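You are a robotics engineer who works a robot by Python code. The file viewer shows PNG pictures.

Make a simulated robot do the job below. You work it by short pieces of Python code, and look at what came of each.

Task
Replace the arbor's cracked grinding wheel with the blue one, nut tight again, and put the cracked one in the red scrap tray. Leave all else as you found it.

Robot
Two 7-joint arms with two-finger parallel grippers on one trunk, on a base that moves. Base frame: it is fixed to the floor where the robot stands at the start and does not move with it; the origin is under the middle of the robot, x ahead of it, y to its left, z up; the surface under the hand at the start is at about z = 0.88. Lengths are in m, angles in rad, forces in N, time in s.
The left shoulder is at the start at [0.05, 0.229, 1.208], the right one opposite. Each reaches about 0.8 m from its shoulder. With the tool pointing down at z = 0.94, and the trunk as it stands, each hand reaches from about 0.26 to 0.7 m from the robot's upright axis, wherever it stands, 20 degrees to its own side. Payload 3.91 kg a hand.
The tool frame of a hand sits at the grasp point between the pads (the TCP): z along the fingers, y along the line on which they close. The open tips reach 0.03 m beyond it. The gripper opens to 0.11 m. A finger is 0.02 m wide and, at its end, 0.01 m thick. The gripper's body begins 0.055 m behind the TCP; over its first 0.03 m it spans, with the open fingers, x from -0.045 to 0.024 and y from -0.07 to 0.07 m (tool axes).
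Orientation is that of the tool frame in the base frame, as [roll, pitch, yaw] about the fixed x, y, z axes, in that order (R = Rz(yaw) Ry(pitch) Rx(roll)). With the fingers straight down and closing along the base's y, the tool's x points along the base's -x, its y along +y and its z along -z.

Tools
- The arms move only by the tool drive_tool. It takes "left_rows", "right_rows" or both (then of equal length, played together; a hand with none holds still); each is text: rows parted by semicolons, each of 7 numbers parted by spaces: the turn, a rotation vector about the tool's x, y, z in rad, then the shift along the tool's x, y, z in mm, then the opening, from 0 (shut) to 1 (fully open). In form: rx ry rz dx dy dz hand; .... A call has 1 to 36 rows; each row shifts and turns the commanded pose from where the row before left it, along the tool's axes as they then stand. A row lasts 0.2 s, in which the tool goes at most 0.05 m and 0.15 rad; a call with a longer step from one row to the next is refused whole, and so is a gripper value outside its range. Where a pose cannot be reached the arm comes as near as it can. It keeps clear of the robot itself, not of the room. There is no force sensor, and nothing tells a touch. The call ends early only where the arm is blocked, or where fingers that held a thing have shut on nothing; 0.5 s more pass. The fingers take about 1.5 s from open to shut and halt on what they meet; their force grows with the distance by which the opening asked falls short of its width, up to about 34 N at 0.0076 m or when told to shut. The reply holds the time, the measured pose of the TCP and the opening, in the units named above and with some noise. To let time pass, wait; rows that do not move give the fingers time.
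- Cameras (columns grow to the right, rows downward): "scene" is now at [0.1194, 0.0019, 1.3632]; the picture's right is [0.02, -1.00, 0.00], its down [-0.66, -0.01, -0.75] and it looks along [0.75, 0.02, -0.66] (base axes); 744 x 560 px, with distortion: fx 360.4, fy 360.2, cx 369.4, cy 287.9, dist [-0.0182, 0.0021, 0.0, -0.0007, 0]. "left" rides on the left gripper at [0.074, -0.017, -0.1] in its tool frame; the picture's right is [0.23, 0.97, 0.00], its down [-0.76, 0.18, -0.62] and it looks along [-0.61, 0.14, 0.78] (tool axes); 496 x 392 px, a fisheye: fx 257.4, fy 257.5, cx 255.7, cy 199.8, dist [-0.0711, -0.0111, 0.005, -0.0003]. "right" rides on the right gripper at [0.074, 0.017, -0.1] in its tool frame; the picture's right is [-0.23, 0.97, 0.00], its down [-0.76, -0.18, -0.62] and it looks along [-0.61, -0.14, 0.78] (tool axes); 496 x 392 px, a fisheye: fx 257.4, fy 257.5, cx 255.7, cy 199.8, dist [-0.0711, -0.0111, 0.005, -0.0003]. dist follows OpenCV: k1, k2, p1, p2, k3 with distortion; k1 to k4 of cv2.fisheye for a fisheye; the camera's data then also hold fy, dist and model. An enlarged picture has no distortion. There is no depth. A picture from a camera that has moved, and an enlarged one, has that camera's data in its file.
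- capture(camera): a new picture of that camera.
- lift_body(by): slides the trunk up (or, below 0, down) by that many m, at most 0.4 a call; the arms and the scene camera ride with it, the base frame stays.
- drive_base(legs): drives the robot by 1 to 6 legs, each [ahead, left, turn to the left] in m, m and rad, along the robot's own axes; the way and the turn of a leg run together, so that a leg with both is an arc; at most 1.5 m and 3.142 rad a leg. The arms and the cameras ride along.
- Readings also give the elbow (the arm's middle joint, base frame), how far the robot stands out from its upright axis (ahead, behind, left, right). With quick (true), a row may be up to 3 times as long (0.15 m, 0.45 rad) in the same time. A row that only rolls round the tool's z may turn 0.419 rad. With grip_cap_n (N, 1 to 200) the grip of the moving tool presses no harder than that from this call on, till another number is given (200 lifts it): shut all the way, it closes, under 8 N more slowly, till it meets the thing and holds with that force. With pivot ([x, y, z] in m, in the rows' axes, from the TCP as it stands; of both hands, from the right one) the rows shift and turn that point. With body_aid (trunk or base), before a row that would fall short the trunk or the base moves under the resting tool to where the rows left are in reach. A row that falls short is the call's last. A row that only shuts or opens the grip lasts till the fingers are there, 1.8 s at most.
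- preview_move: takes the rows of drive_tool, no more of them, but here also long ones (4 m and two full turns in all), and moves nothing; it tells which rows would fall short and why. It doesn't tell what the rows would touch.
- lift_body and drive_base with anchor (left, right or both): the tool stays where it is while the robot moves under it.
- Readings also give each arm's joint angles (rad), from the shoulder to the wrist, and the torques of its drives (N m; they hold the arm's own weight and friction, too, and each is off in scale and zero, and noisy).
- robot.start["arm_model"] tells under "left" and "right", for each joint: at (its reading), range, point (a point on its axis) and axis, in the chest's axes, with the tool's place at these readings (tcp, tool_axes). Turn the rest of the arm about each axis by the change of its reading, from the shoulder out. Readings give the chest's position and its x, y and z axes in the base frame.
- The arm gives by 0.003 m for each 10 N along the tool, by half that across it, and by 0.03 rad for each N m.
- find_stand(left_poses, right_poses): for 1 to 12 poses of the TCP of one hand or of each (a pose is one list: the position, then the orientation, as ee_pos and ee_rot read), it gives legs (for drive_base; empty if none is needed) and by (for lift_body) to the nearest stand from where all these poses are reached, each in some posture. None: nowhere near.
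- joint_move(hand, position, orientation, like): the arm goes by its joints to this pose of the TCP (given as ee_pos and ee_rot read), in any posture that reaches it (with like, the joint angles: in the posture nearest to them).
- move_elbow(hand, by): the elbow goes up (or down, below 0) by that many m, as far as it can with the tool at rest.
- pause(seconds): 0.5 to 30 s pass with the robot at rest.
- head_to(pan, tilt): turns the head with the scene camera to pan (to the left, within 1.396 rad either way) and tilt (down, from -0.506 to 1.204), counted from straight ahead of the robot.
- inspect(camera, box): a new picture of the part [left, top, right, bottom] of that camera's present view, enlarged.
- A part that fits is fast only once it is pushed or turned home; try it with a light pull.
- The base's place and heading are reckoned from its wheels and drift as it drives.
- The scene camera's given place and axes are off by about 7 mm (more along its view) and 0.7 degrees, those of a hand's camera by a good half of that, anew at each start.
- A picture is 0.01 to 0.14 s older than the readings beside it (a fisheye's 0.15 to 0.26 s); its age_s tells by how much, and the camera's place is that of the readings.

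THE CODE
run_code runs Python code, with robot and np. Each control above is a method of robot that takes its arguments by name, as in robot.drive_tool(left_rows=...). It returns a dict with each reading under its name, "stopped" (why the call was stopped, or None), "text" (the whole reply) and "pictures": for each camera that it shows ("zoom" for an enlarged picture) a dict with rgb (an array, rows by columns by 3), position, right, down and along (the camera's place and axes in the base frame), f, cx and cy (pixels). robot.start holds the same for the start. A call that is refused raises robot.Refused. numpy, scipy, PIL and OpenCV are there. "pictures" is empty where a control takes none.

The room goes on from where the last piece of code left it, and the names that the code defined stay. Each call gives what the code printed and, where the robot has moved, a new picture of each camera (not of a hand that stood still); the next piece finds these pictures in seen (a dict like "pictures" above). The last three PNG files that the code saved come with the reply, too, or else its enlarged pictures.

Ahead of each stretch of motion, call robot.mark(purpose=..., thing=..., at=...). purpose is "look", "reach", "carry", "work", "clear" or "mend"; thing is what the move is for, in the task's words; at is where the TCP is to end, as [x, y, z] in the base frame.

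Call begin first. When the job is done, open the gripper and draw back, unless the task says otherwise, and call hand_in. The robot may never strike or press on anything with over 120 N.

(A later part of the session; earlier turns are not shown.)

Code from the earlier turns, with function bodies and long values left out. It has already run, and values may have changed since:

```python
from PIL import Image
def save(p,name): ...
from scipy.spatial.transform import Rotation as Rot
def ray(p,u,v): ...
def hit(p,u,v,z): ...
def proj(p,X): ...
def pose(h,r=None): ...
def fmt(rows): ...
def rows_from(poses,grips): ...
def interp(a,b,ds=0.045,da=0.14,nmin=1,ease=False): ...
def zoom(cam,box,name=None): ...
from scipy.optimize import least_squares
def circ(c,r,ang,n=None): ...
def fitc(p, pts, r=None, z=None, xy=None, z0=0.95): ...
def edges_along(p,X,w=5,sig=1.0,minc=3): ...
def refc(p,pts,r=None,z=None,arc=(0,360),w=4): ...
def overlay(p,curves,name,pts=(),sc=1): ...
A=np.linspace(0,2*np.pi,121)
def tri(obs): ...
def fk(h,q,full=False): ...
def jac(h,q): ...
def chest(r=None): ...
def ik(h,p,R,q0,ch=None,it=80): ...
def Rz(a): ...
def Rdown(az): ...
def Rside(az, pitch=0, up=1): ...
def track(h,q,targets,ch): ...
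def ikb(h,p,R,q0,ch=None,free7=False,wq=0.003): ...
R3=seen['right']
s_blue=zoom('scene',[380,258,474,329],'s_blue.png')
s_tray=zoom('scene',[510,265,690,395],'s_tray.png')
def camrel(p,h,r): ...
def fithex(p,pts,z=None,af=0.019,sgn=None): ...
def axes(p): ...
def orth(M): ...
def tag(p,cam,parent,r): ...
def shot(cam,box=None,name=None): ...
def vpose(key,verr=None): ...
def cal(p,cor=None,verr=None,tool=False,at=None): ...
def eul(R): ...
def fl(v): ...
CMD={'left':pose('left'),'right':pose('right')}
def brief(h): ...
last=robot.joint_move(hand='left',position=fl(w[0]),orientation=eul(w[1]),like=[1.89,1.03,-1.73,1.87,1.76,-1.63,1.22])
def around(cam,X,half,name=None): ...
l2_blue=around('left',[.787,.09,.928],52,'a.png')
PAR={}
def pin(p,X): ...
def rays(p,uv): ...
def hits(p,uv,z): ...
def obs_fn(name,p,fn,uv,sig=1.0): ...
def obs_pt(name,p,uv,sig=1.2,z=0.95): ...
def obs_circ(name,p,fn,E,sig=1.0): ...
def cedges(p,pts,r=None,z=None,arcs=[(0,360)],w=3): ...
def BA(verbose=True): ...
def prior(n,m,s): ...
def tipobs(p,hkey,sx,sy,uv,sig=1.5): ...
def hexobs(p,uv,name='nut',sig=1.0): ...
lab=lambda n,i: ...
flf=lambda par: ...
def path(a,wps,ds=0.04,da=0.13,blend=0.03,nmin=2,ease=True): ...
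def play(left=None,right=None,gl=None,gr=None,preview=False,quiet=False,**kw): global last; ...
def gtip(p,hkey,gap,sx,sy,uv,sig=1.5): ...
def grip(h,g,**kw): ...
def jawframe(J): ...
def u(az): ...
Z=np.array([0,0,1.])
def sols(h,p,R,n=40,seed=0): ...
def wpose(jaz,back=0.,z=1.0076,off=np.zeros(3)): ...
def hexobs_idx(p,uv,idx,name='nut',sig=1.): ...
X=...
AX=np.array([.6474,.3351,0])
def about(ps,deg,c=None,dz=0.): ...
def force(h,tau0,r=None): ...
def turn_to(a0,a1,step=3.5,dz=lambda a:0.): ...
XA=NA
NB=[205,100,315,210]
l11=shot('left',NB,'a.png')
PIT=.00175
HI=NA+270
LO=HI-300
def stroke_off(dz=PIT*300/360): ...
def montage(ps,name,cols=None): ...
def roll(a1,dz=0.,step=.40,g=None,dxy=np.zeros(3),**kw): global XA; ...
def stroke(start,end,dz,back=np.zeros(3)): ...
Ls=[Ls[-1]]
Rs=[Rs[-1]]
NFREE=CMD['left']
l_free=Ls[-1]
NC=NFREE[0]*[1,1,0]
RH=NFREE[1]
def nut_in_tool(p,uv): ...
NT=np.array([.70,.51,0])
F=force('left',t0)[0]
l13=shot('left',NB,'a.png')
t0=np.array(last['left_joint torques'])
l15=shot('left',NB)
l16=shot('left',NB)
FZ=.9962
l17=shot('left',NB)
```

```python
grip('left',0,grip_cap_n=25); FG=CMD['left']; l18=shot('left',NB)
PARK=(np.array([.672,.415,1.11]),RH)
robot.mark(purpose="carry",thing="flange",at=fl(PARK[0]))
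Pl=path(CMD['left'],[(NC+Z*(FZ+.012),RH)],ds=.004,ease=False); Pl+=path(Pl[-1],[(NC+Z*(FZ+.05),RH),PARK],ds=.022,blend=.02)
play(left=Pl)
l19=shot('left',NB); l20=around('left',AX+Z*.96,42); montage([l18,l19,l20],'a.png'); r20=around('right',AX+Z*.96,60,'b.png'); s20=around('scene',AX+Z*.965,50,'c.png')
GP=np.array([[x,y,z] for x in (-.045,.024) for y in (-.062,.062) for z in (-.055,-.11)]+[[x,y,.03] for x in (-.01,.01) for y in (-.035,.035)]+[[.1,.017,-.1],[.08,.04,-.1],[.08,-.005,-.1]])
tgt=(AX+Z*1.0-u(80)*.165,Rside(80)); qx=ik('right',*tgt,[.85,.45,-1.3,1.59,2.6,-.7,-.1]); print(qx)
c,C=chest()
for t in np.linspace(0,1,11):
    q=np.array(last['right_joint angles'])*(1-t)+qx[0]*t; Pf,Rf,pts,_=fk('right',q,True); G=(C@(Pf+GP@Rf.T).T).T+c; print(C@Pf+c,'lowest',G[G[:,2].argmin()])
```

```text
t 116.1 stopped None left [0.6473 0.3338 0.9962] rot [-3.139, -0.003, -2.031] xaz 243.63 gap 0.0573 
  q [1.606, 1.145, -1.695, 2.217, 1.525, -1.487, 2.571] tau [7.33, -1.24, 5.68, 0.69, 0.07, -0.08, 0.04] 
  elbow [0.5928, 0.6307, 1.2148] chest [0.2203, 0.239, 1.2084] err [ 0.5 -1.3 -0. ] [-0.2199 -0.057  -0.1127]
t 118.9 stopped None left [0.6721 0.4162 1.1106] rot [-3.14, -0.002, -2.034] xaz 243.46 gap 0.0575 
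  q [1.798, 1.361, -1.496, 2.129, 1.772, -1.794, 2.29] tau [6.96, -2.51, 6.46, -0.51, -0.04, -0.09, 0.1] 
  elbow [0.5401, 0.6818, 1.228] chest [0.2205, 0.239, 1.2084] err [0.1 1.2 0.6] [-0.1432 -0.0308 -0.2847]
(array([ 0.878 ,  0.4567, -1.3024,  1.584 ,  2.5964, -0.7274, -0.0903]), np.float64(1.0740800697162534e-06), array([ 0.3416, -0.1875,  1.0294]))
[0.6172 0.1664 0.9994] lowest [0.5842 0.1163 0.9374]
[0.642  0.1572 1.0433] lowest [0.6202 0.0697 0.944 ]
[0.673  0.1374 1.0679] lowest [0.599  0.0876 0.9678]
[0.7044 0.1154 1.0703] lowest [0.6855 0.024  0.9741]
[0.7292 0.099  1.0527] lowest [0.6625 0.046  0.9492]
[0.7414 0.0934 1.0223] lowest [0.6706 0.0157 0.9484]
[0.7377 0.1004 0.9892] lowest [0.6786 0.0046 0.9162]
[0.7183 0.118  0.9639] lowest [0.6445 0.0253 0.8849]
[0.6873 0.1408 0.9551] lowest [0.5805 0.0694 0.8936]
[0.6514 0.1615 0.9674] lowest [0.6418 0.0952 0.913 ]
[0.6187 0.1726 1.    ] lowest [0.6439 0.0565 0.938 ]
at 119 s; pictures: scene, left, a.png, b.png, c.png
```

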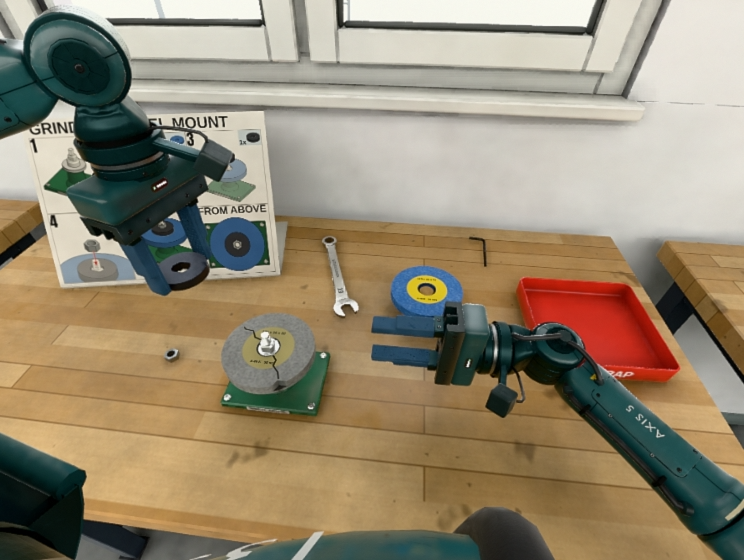

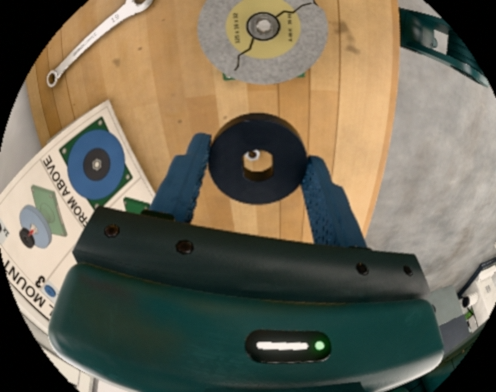

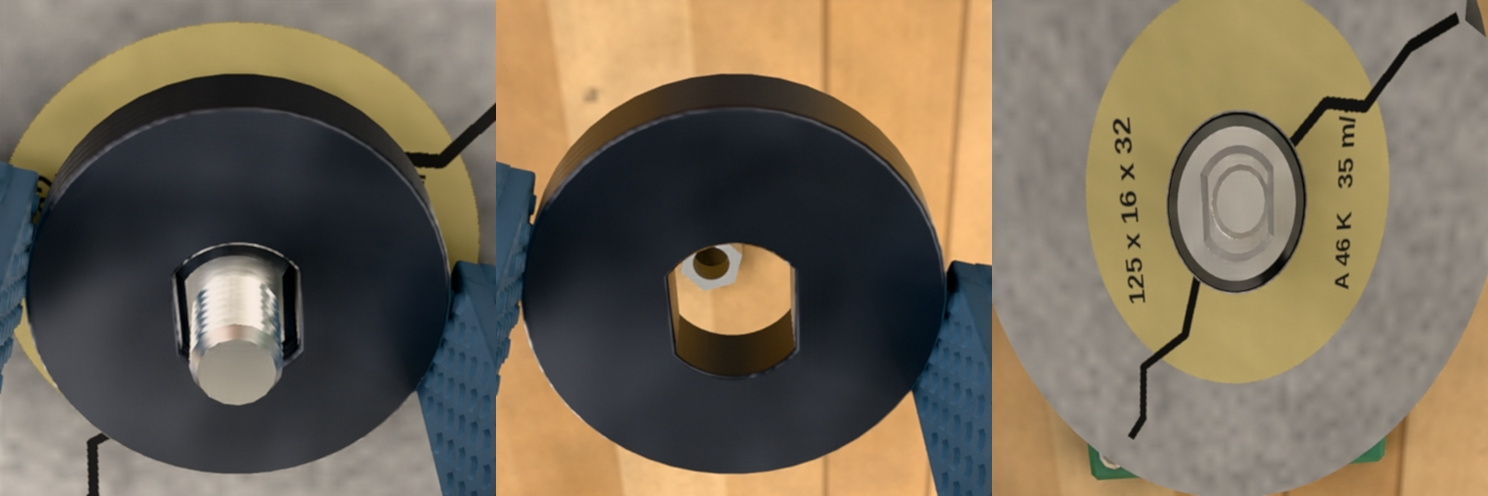

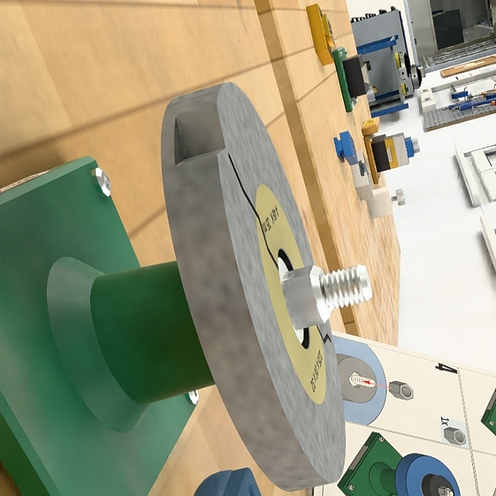

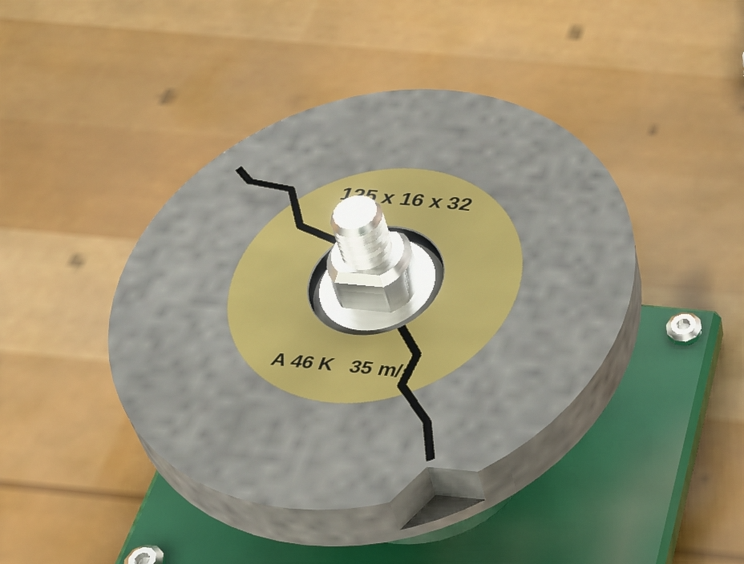

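```python
q=cal(s_tray)
print('bottom',hit(q,145,454,.881),hit(q,640,491,.881),hit(q,26,125,.881),hit(q,110,425,.881))
for z in (.905,.91,.915): print(z,[hit(q,*uv,z)[:2] for uv in [(170,406),(680,442),(42,78),(139,382),(62,65),(470,89),(497,105),(702,428)]])
q=cal(R3); print('R3',[hit(q,*uv,.91)[:2] for uv in [(296,190),(355,168)]])
print(tri([(cal(s_tray),46,69),(cal(l2_blue),105,389)]))
PSI=75
qq=np.array(last['right_joint angles']); qq[6]+=np.pi
qq=ik('right',CMD['right'][0],Rside(80,0,-1),[1.0,.45,-1.5,1.59,-.3,.65,-.3])[0]
track('right',qq,[('arb',AX+Z*.9565-u(PSI)*.068,Rside(PSI,0,-1)),('up',AX+Z*1.02-u(PSI)*.068,Rside(PSI,0,-1)),('tray',[.66,-.19,.965],Rside(10,32,-1)),('blue',np.array([.785,.0876,.942])-u(45)*.067,Rside(45,14,-1))],chest())
print('under',tri([(cal(r20),92,281),(cal(s20),380,400)]))
overlay(cal(r20),[circ([*AX[:2],.9645],.0625,A),circ([*AX[:2],.9485],.0625,A),circ([*AX[:2],.941],.029,A)],'a.png')
```

```text
bottom [ 0.6318 -0.0756  0.881 ] [ 0.6038 -0.2547  0.881 ] [ 0.8112 -0.0955  0.881 ] [ 0.6455 -0.0675  0.881 ]
0.905 [array([ 0.6369, -0.079 ]), array([ 0.6092, -0.2593]), array([ 0.8177, -0.0985]), array([ 0.6483, -0.0719]), array([ 0.8259, -0.1113]), array([ 0.7975, -0.2933]), array([ 0.7864, -0.2994]), array([ 0.6145, -0.2716])]
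0.91 [array([ 0.6337, -0.0757]), array([ 0.6063, -0.254 ]), array([ 0.8125, -0.095 ]), array([ 0.6449, -0.0687]), array([ 0.8206, -0.1076]), array([ 0.7925, -0.2877]), array([ 0.7815, -0.2937]), array([ 0.6115, -0.2662])]
0.915 [array([ 0.6304, -0.0724]), array([ 0.6033, -0.2487]), array([ 0.8073, -0.0915]), array([ 0.6416, -0.0655]), array([ 0.8153, -0.104 ]), array([ 0.7875, -0.282 ]), array([ 0.7766, -0.288 ]), array([ 0.6085, -0.2608])]
R3 [array([ 0.5843, -0.2367]), array([ 0.6004, -0.1461])]
(array([ 0.8107, -0.094 ,  0.9176]), [0.25, 0.25])
   arb [ 0.89  0.23 -1.51  1.47 -0.32  0.46 -0.37] 0.0 [ 0.38 -0.13  1.02]
   up [ 1.04  0.27 -1.53  1.62 -0.3   0.35 -0.24] 0.0 [ 0.4  -0.15  1.05]
   tray [ 1.72  0.98 -2.25  1.77  0.05 -0.17  0.03] 0.0 [ 0.26 -0.29  1.22]
   blue [ 1.07  0.54 -1.53  1.41 -0.3   0.26 -0.17] 0.0 [ 0.35 -0.22  1.08]
under (array([0.6398, 0.3448, 0.9044]), [11.86, 11.86])
at 119 s; pictures: a.png
```

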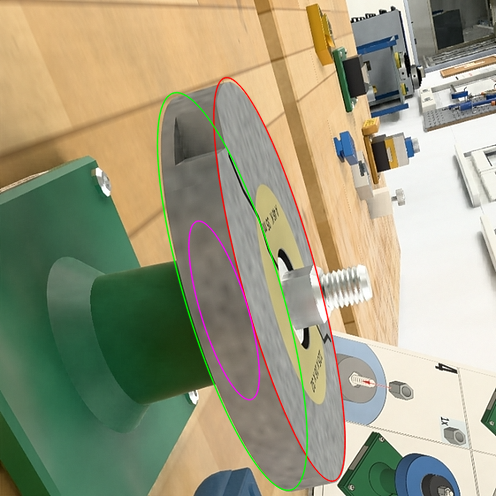

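```python
RG=(AX+Z*.9575-u(PSI)*.066,Rside(PSI,0,-1))
robot.mark(purpose="reach",thing="cracked wheel",at=fl(RG[0]))
p,R=CMD['right']; v=np.ones(9); v[0]=v[-1]=.5; t=np.cumsum(v)/v.sum()
Pr=[(p+R[:,2]*.02*s,R@Rz(np.pi*s)) for s in t]
print(play(right=Pr,preview=True))
play(right=Pr)
last=robot.move_elbow(hand='right',by=0.07); brief('right')
```

```text
every row is in reach
Traceback (most recent call last):
  File "code39", line 7, in <module>
    play(right=Pr)
    ~~~~^^^^^^^^^^
  File "code20", line 28, in play
    last=robot.drive_tool(**args,**kw)
Refused: row 2 steps farther than a row can; nothing moved
at 119 s; pictures: scene
```

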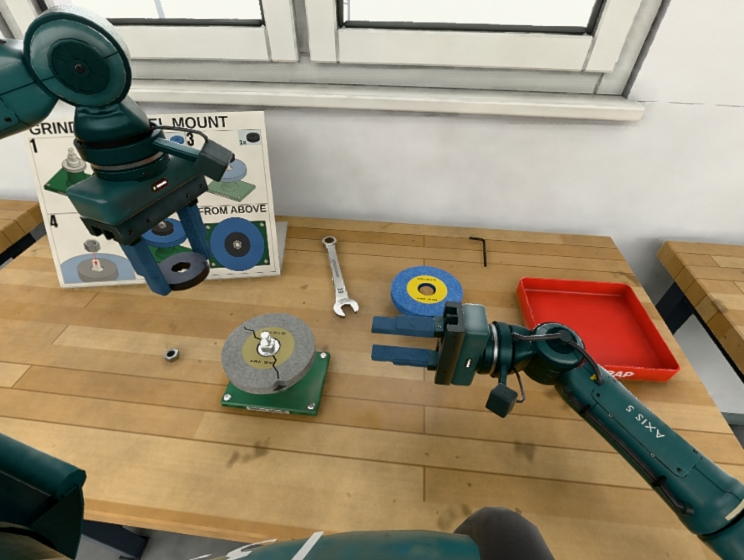

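```python
e=(AX+Z*.985-u(PSI)*.125,RG[1]); m=((p+e[0])/2+Z*.005,Rside(77.5,0,1)@Rz(np.pi/2))
Pr=path(CMD['right'],[m,e],da=.145); print(len(Pr),play(right=Pr,preview=True))
play(right=Pr,gr=.36)
if last['right_elbow'][2]<1.03: last=robot.move_elbow(hand='right',by=round(1.06-last['right_elbow'][2],3)); brief('right')
r21=around('right',AX+Z*.96-u(PSI)*.03,80,'a.png'); s21=around('scene',AX+Z*.96-u(PSI)*.13,100,'b.png')
```

```text
24 every row is in reach
t 124.1 stopped None right [0.6159 0.2129 0.9868] rot [-1.576, -0.002, -0.263] xaz 344.93 gap 0.0395 
  q [1.002, 0.422, -1.567, 1.641, -0.168, 0.463, -0.417] tau [10.41, -1.67, 6.54, 4.4, 0.35, 0.41, 0.08] 
  elbow [0.3656, -0.1839, 1.0523] chest [0.2219, 0.239, 1.2071] err [ 0.8524 -1.4593  1.8   ] [-0.3177 -0.0333 -0.0691]
at 124 s; pictures: scene, right, a.png, b.png
```

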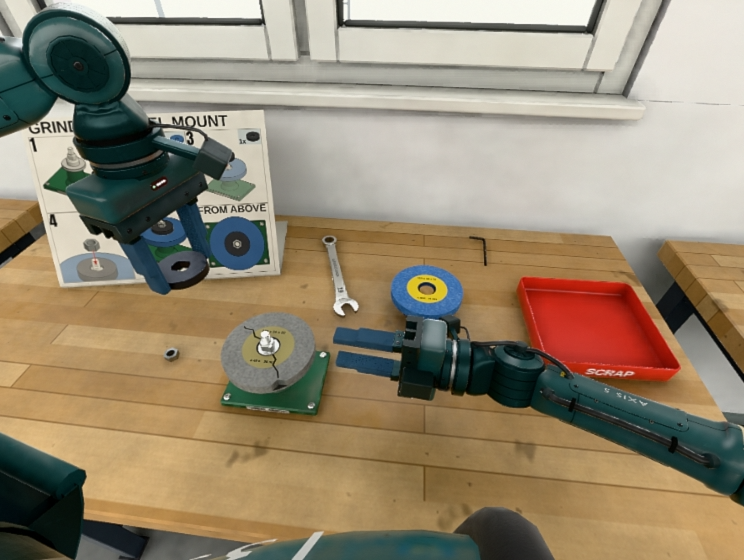

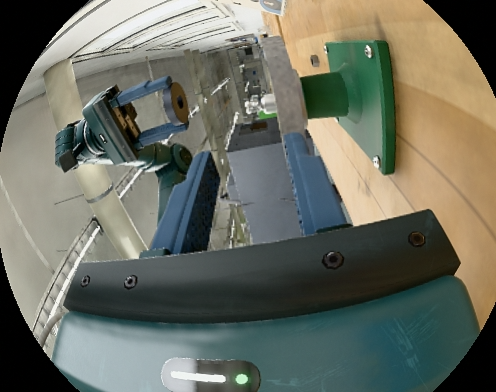

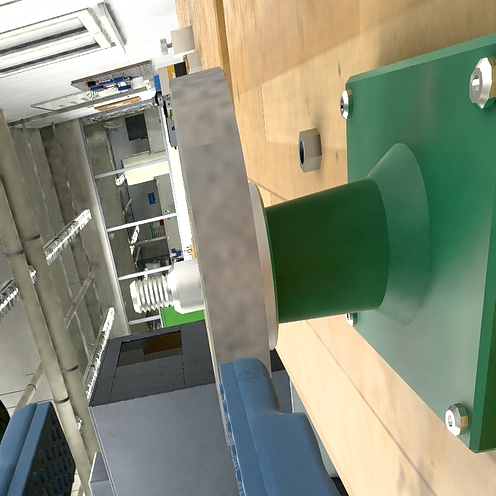

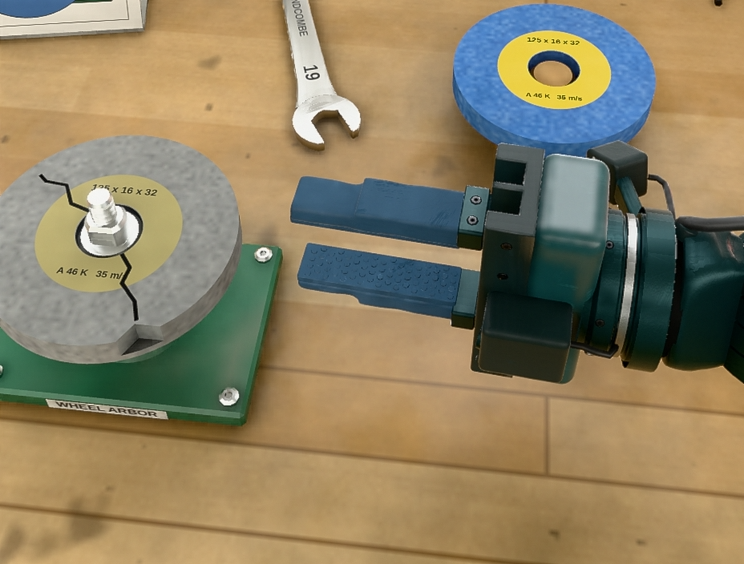

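```python
def z_on_cyl(q,uu,vv,c,r):
    d=ray(q,uu,vv); o=q['position']-np.array([c[0],c[1],0]); a_=d[:2]@d[:2]; b_=o[:2]@d[:2]; D=max(b_*b_-a_*(o[:2]@o[:2]-r*r),0); return q['position']+d*(-b_-np.sqrt(D))/a_
Pv,Rv=vpose(r21['key']); print(Pv,CMD['right'][0],np.degrees(Rot.from_matrix(Rv@CMD['right'][1].T).as_rotvec()))
q=cal(r21,at=(CMD['right'][0],Rv))
for uv in [(170,80),(190,215),(211,350),(221,67),(247,205),(268,340)]: print(z_on_cyl(q,*uv,AX,.0625))
print('stud',z_on_cyl(q,132,298,AX,0),'flange',z_on_cyl(q,255,182,AX,0),z_on_cyl(q,276,348,AX,0))
overlay(q,[circ([*AX[:2],.965],.0625,A),circ([*AX[:2],.949],.0625,A)],'a.png')
```

```text
[0.6159 0.2135 0.9858] [0.615  0.2144 0.985 ] [-0.193  -0.1056 -0.0947]
[0.7029 0.3064 0.9629]
[0.6657 0.2753 0.9646]
[0.6304 0.2749 0.9655]
[0.7022 0.305  0.9483]
[0.6647 0.275  0.9496]
[0.6297 0.2752 0.9491]
stud [0.6468 0.3351 0.9906] flange [0.6742 0.3329 0.9399] [0.6179 0.3302 0.9409]
at 124 s; pictures: a.png
```

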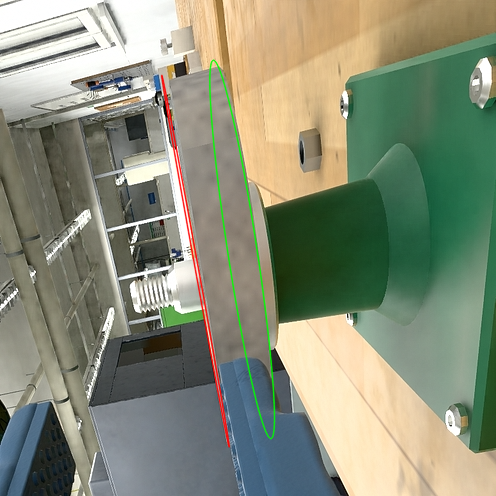

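```python
RG=(AX+Z*.9573-u(PSI)*.066,Rside(PSI,0,-1))
play(right=path(CMD['right'],[(RG[0]-u(PSI)*.04,RG[1]),RG],ds=.018,blend=.008))
tr0=np.array(last['right_joint torques'])
grip('right',0,grip_cap_n=200); print(force('right',tr0))
WB=[170,30,330,190]; r22=shot('right',WB); l22=around('left',AX+Z*.96,42)
robot.mark(purpose="carry",thing="cracked wheel",at=[0.67,-0.18,0.96])
play(right=path(CMD['right'],[(RG[0]+Z*.009,RG[1])],ds=.003,ease=False)); print(force('right',tr0))
r23=shot('right',WB); l23=around('left',AX+Z*.96,42); montage([r22,r23,l22,l23],'a.png',2)
```

```text
t 125.9 stopped None right [0.6307 0.269  0.9572] rot [-1.576, -0.002, -0.263] xaz 344.93 gap 0.0395 
  q [0.948, 0.232, -1.583, 1.47, -0.155, 0.44, -0.487] tau [11.25, -3.53, 6.21, 5.2, 0.35, 0.44, 0.1] 
  elbow [0.3928, -0.1375, 1.0293] chest [0.2219, 0.2389, 1.2075] err [ 0.3821 -2.3489 -0.1   ] [-0.3177 -0.0333 -0.0691]
t 126.7 stopped None right [0.6309 0.2689 0.9568] rot [-1.578, -0.002, -0.263] xaz 344.93 gap 0.0158 
  q [0.948, 0.232, -1.583, 1.47, -0.155, 0.44, -0.485] tau [10.99, -4.12, 7.14, 5.36, 0.37, 0.7, 0.04] 
  elbow [0.3928, -0.1375, 1.0293] chest [0.2219, 0.2389, 1.2075] err [ 0.5821 -2.4489 -0.5   ] [-0.4283 -0.0036 -0.0692]
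(array([1.3266, 0.4445, 0.3595]), array([ 0.3702, -0.1747,  0.2433]))
t 127.6 stopped None right [0.6326 0.2703 0.9645] rot [-1.584, -0.002, -0.261] xaz 345.05 gap 0.0158 
  q [0.974, 0.241, -1.592, 1.497, -0.154, 0.417, -0.464] tau [12.18, -4.1, 8.39, 5.83, 0.66, 0.89, 0.07] 
  elbow [0.3949, -0.1358, 1.0344] chest [0.2221, 0.239, 1.2075] err [ 2.2821 -1.0489 -1.8   ] [-0.7604  0.0848  0.045 ]
(array([ 1.2246, -0.9631,  3.3389]), array([ 0.4116, -0.1464,  0.223 ]))
at 128 s; pictures: scene, right, a.png
```

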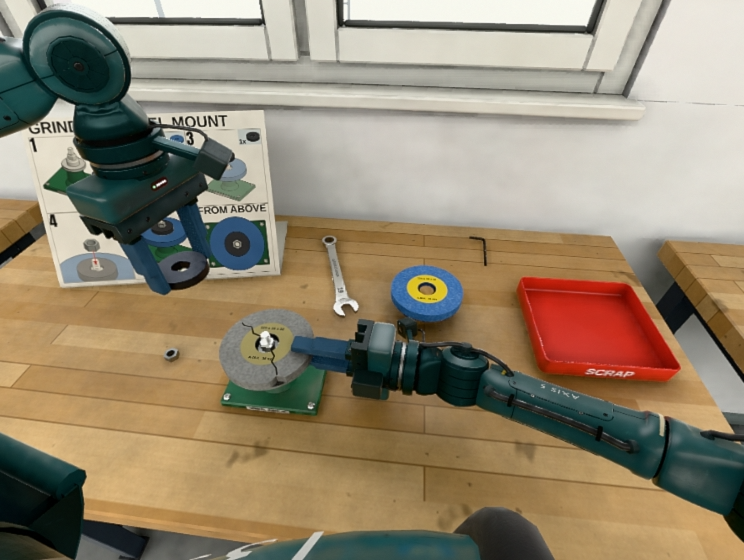

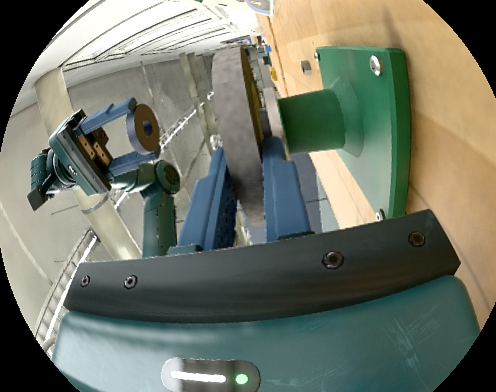

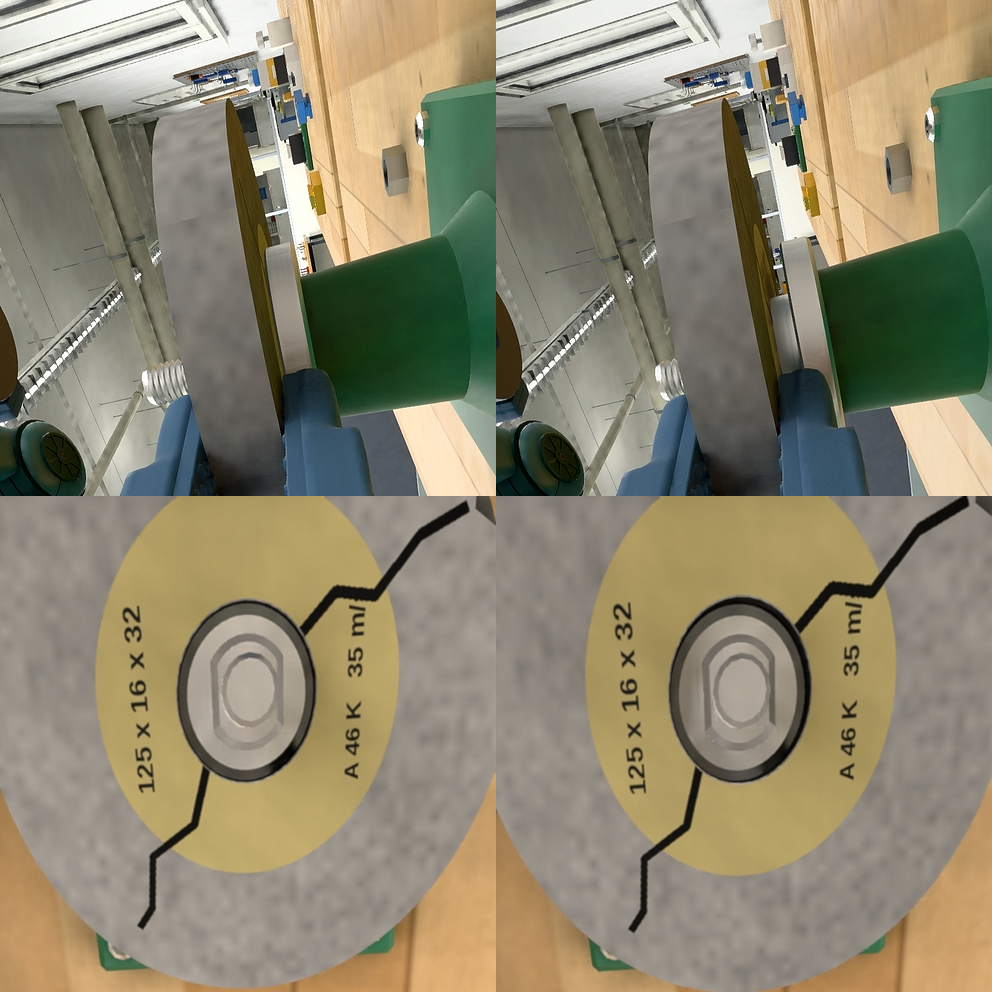

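```python
AL=20; TC=np.array([.7135,-.181,0]); FR=TC+u(AL)*(.015+.0625)+Z*.884
def tray_pose(th,s,z,gap):
    R=Rside(AL,th,-1); tip=FR-u(AL)*s+Z*z; return tip-R@np.array([0,gap/2,.03]),R
th=np.radians(27); T0=tray_pose(27,.0985*np.cos(th),.0985*np.sin(th)+.001,.016)
Pr=path(CMD['right'],[(RG[0]+Z*.02,RG[1])],ds=.006,ease=False)
Pr+=path(Pr[-1],[(RG[0]+Z*.075,RG[1]),([.63,.05,1.04],Rside(50,8,-1)),(T0[0]+[-.003,.02,.075],T0[1]),(T0[0]+Z*.012,T0[1])],ds=.028,da=.08,blend=.02)
T1=tray_pose(40,.106,.011,.05); T2=tray_pose(40,.133,.011,.05)
print(len(Pr),play(right=Pr+[T0,T1,T2],preview=True),T0[0],T1[0],T2[0])
play(right=Pr)
s24=around('scene',TC+Z*.91,85,'a.png'); r24=shot('right',[160,10,420,270],'b.png')
```

```text
25 every row is in reach [ 0.6821 -0.1924  0.9505] [ 0.6802 -0.1931  0.9334] [ 0.6549 -0.2023  0.9334]
t 133.2 stopped None right [ 0.6817 -0.1953  0.9621] rot [-2.039, -0.001, -1.226] xaz 289.76 gap 0.0158 
  q [1.487, 0.991, -1.972, 1.58, -0.063, 0.112, -0.049] tau [13.01, -1.38, 9.3, 1.07, 0.11, 0.2, -0.01] 
  elbow [0.2583, -0.2936, 1.1856] chest [0.2221, 0.2388, 1.2075] err [-0.4496 -2.8894 -0.3658] [ 0.0052 -0.183  -0.2445]
at 133 s; pictures: scene, right, a.png, b.png
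```

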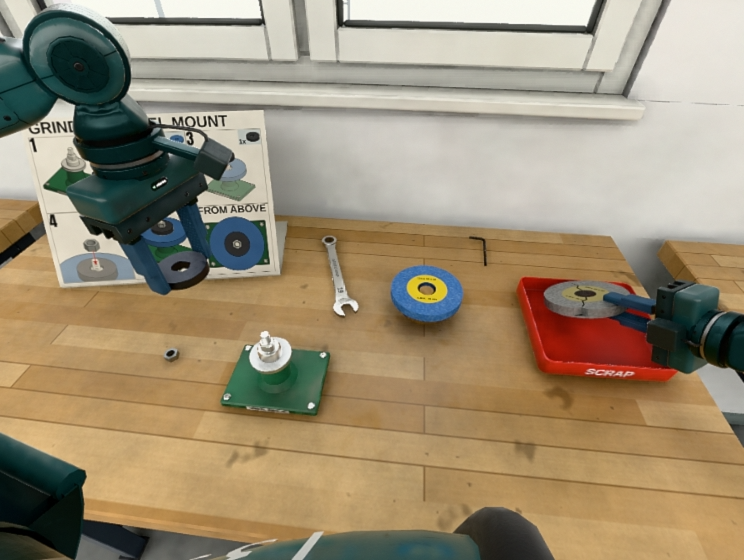

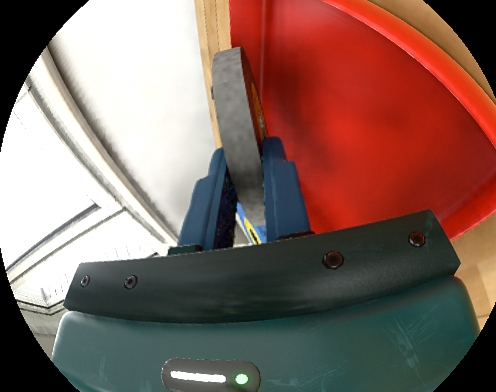

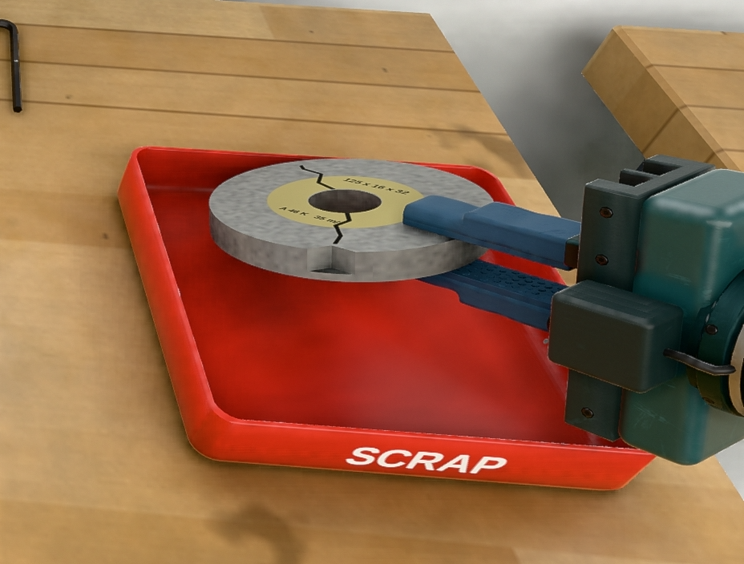

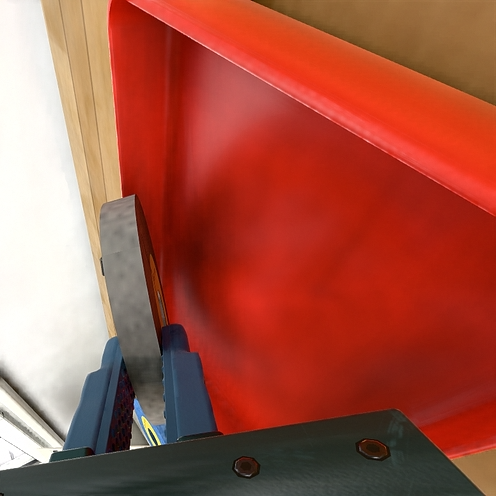

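```python
l_bare=around('left',AX+Z*.96,42); s_bare=around('scene',AX+Z*.965,34)
tr1=np.array(last['right_joint torques'])
play(right=path(CMD['right'],[T0],ds=.005,ease=False)); print(force('right',tr1))
grip('right',.455,quiet=True); r25=shot('right',[160,10,420,270])
play(right=path(CMD['right'],[T1],ds=.008,da=.05)); r26=shot('right',[160,10,420,270])
montage([r25,r26],'b.png'); s24=around('scene',TC+Z*.91,85,'a.png')
```

```text
t 134.6 stopped None right [ 0.6811 -0.1951  0.9511] rot [-2.039, 0.0, -1.226] xaz 289.76 gap 0.0158 
  q [1.426, 0.984, -1.922, 1.559, -0.066, 0.115, -0.075] tau [14.06, -0.83, 9.08, 1.99, 0.08, 0.21, 0.09] 
  elbow [0.2557, -0.2928, 1.175] chest [0.2222, 0.2387, 1.2075] err [-1.0496 -2.6894  0.6342] [ 0.0591 -0.1635 -0.2446]
(array([-4.8407,  1.9928,  4.0289]), array([-0.4471,  0.6488, -0.5712]))
t 137.4 stopped None right [ 0.6796 -0.1944  0.9344] rot [-2.262, 0.0, -1.221] xaz 290.04 gap 0.0501 
  q [1.775, 0.808, -2.405, 1.539, -0.024, 0.108, 0.141] tau [13.33, -3.37, 7.22, 0.1, 0.04, -0.15, 0.05] 
  elbow [0.3045, -0.275, 1.2381] chest [0.2219, 0.2387, 1.2075] err [-0.6239 -1.2885  0.9653] [ 0.1359 -0.373   0.0419]
at 137 s; pictures: scene, right, b.png, a.png
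```

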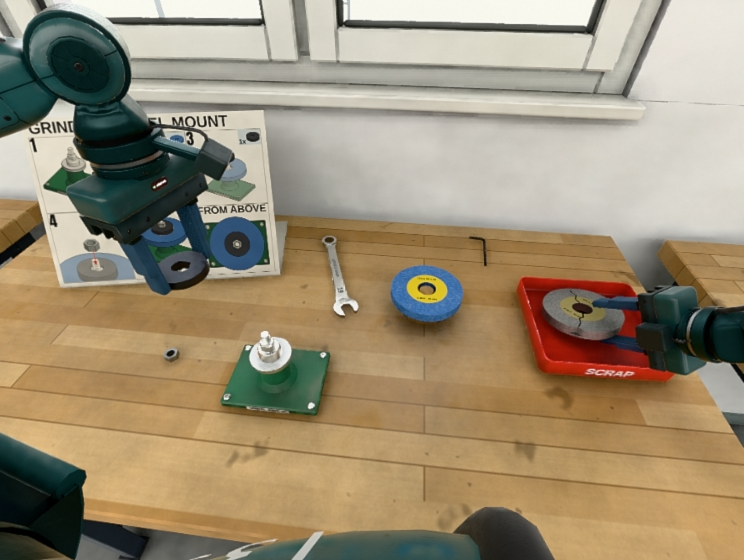

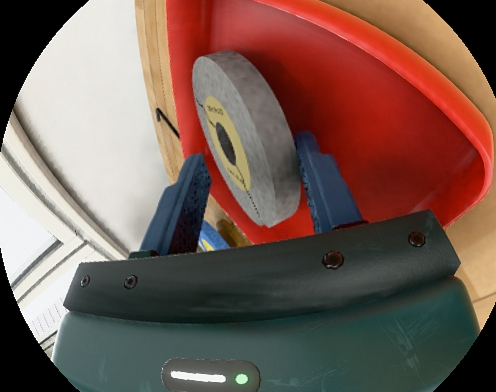

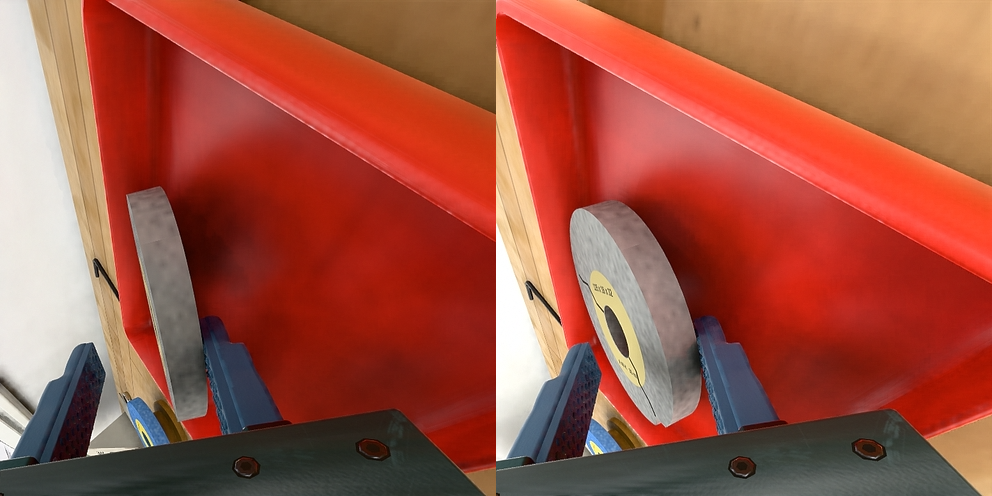

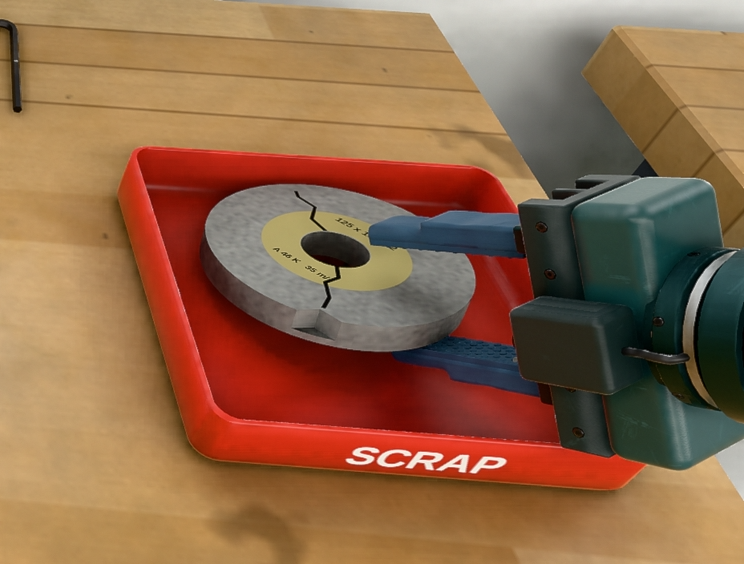

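```python
robot.mark(purpose="clear",thing="cracked wheel",at=fl(T2[0]))
play(right=path(CMD['right'],[T2],ds=.005)); r27=shot('right',[160,10,420,270],'b.png'); s24=around('scene',TC+Z*.91,85,'a.png')
Image.fromarray(np.hstack([l_bare['rgb'],s_bare['rgb'][34:530]])).save('c.png')
```

```text
t 139.5 stopped None right [ 0.6535 -0.2027  0.9338] rot [-2.262, 0.0, -1.221] xaz 290.04 gap 0.0495 
  q [1.801, 0.888, -2.428, 1.609, -0.049, 0.106, 0.115] tau [11.54, -2.98, 6.08, -0.19, -0.03, 0.04, 0.07] 
  elbow [0.2813, -0.2856, 1.2385] chest [0.2219, 0.2389, 1.2075] err [-1.3522 -0.354   0.3653] [ 0.1359 -0.373   0.0419]
at 139 s; pictures: scene, right, b.png, a.png, c.png
```

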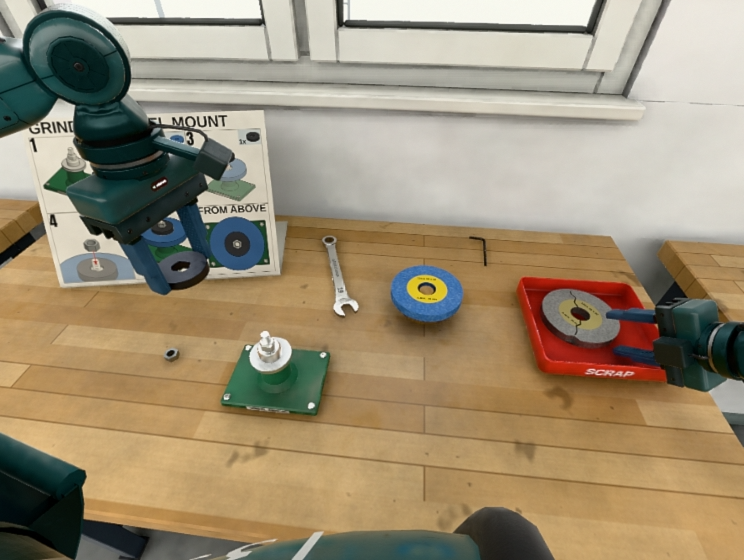

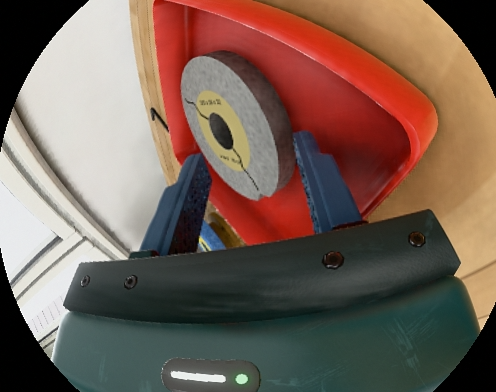

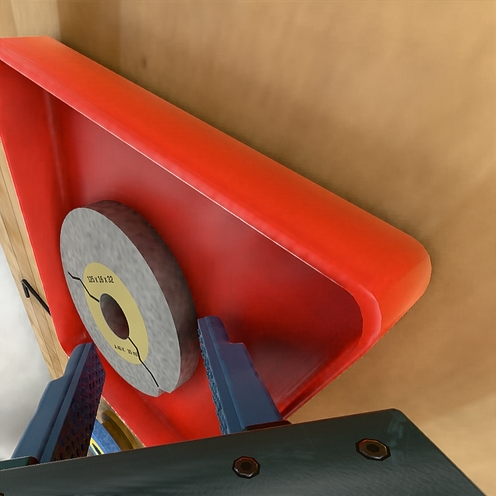

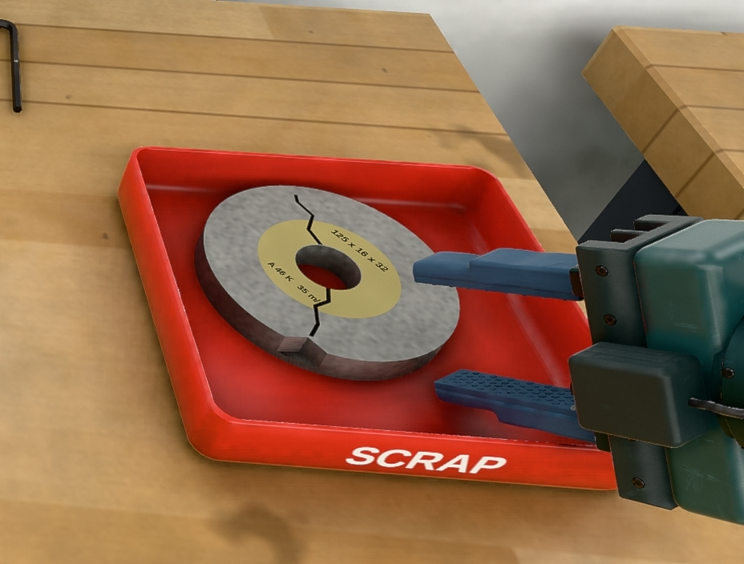

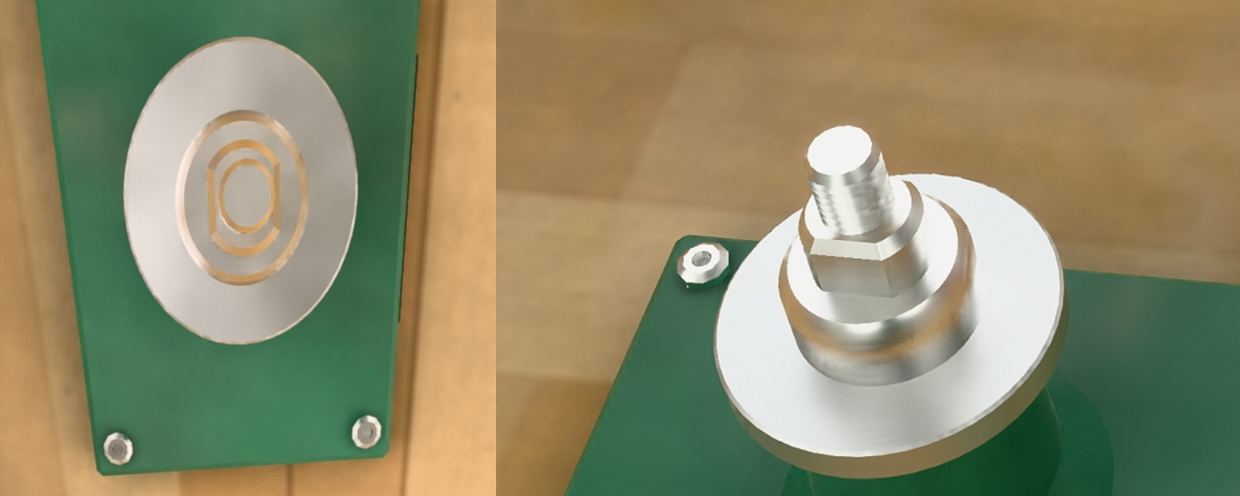

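```python
BC=PAR['blue']*[1,1,0]; print(PAR['blue']); PB=42; RBL=Rside(PB,13,-1)
pre=(BC-u(PB)*.118+Z*.957,RBL)
Pr=path(CMD['right'],[(T2[0]+Z*.06,T2[1]),([.665,-.06,1.0],Rside(36,20,-1)),(pre[0]+Z*.02,RBL),pre],ds=.025,da=.08,blend=.02)
print(len(Pr),play(right=Pr+[(BC-u(PB)*.066+Z*.94,RBL)],preview=True))
robot.mark(purpose="reach",thing="blue wheel",at=fl(BC-u(PB)*.066+Z*.94))
play(right=Pr,gr=.58)
r28=around('right',BC+Z*.91,70,'a.png'); s28=around('scene',BC+Z*.92-u(PB)*.07,85,'b.png')
```

```text
[0.7859 0.0877 0.9253]
15 every row is in reach
t 142.8 stopped None right [0.6982 0.0082 0.9579] rot [-1.797, -0.005, -0.837] xaz 312.04 gap 0.0636 
  q [1.059, 0.73, -1.531, 1.62, -0.168, 0.182, -0.288] tau [11.38, 0.21, 6.99, 3.7, 0.04, 0.28, -0.02] 
  elbow [0.3055, -0.2493, 1.0872] chest [0.2219, 0.2389, 1.2075] err [ 0.0334 -0.554   0.9   ] [-0.1864 -0.2211  0.0435]
at 143 s; pictures: scene, right, a.png, b.png
```

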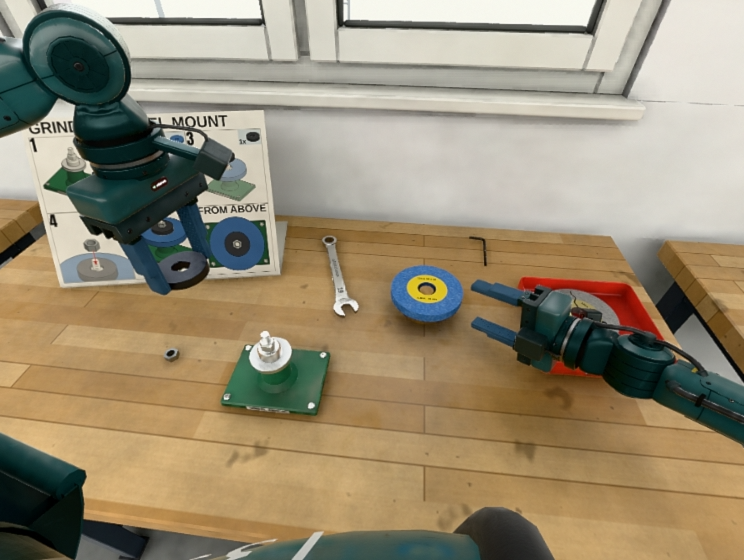

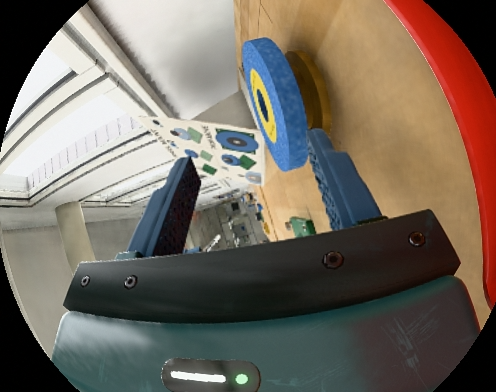

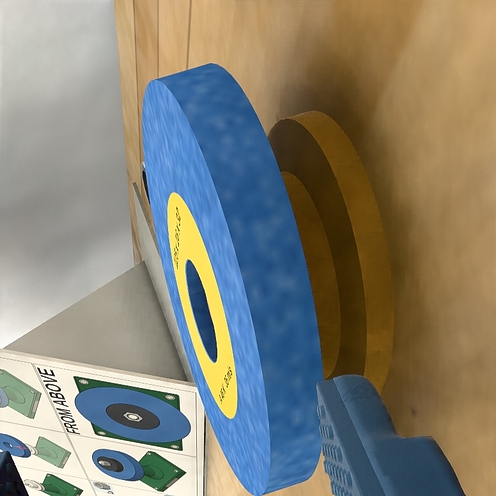

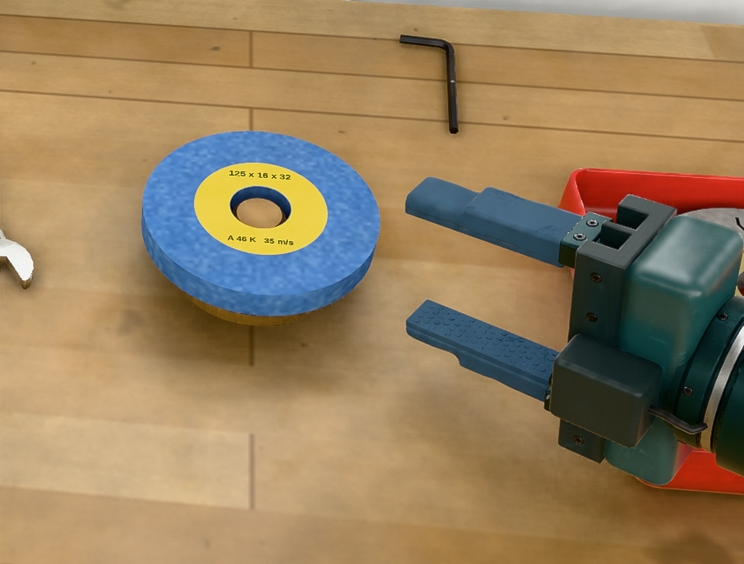

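```python
Pv,Rv=vpose(r28['key']); q=cal(r28,at=(CMD['right'][0],Rv)); print(Pv-CMD['right'][0])
E=cedges(q,[(171,191),(168,215),(185,325),(232,419),(236,395),(215,280)],r=.0349,w=2.5); print('label',fitc(q,E,r=.0349,z0=.925))
print('tri',tri([(q,201,309),(cal(s28),260.5,207)]))
for n,uv in dict(top=(232,270),bot=(303,255)).items(): print(n,z_on_cyl(q,*uv,BC,.0625))
for n,uv in dict(foot_t=(358,262),foot_b=(388,255)).items(): print(n,z_on_cyl(q,*uv,BC,.045))
X=z_on_cyl(q,288,172,BC,0); print('col',X,np.linalg.norm((X-BC)[:2])); X=z_on_cyl(q,310,111,BC,0); print('foot',X,np.linalg.norm((X-BC)[:2]))
print('peg',fitc(cal(s_blue),[(313,255),(365,221),(422,260),(325,233),(408,235)],z=.9175),BC)
overlay(q,[circ([*BC[:2],.9253],.0625,A),circ([*BC[:2],.9093],.0625,A),circ([*BC[:2],.889],.03,A),circ([*BC[:2],.881],.045,A)],'a.png')
P_,R_=CMD['right']; box=np.array([[-.024,-.06,-.055],[-.024,.06,-.055],[-.024,.06,-.11],[-.024,-.06,-.11],[-.024,-.06,-.055]])
overlay(cal(s28),[P_+box@R_.T],'b.png')
```

```text
[-0.0001 -0.0004  0.0007]
Traceback (most recent call last):
  File "code47", line 3, in <module>
    E=cedges(q,[(171,191),(168,215),(185,325),(232,419),(236,395),(215,280)],r=.0349,w=2.5); print('label',fitc(q,E,r=.0349,z0=.925))
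  File "code18", line 23, in cedges
    E=np.vstack([edges_along(p,circ(c[:3],c[3],np.radians(np.linspace(*a,40))),w=w) for a in arcs]); c,e=fitc(p,E,r,z)
                                                                                                         ~~~~^^^^^^^^^
  File "code6", line 17, in fitc
    H=np.array([hit(p,u,v,z or z0) for u,v in pts]); m=H.mean(0)
                                       ^^^
ValueError: not enough values to unpack (expected 2, got 0)
at 143 s; pictures: none, as the robot has not moved
```

```python
c=np.r_[BC[:2],.9253,.0349]
for w in (7,3):
    E=edges_along(q,circ(c[:3],c[3],A),w=w); c,e=fitc(q,E,r=.0349,z0=.925)
print('label',c,e)
print('tri',tri([(q,201,309),(cal(s28),260.5,207)]))
for n,uv in dict(top=(232,270),bot=(303,255)).items(): print(n,z_on_cyl(q,*uv,BC,.0625))
for n,uv in dict(foot_t=(358,262),foot_b=(388,255)).items(): print(n,z_on_cyl(q,*uv,BC,.045))
X=z_on_cyl(q,288,172,BC,0); print('col',X,np.linalg.norm((X-BC)[:2])); X=z_on_cyl(q,310,111,BC,0); print('foot',X,np.linalg.norm((X-BC)[:2]))
print('peg',fitc(cal(s_blue),[(313,255),(365,221),(422,260),(325,233),(408,235)],z=.9175),BC)
overlay(q,[circ([*BC[:2],.9253],.0625,A),circ([*BC[:2],.9093],.0625,A),circ([*BC[:2],.889],.03,A),circ([*BC[:2],.881],.045,A)],'a.png')
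P_,R_=CMD['right']; box=np.array([[-.024,-.06,-.055],[-.024,.06,-.055],[-.024,.06,-.11],[-.024,-.06,-.11],[-.024,-.06,-.055]])
overlay(cal(s28),[P_+box@R_.T],'b.png')
```

```text
label [0.7825 0.0835 0.9251 0.0349] 2.280042886079801
tri (array([0.7872, 0.0872, 0.9213]), [1.91, 1.91])
top [0.7594 0.0311 0.9219]
bot [0.7581 0.0317 0.9048]
foot_t [0.7625 0.0492 0.8848]
foot_b [0.762  0.0495 0.8765]
col [0.8096 0.0689 0.8841] 0.030342812781619148
foot [0.8185 0.0585 0.8755] 0.043830280180769475
peg (array([0.7886, 0.0866, 0.9175, 0.0121]), np.float64(0.16401492046575297)) [0.7859 0.0877 0.    ]
at 143 s; pictures: a.png, b.png
```

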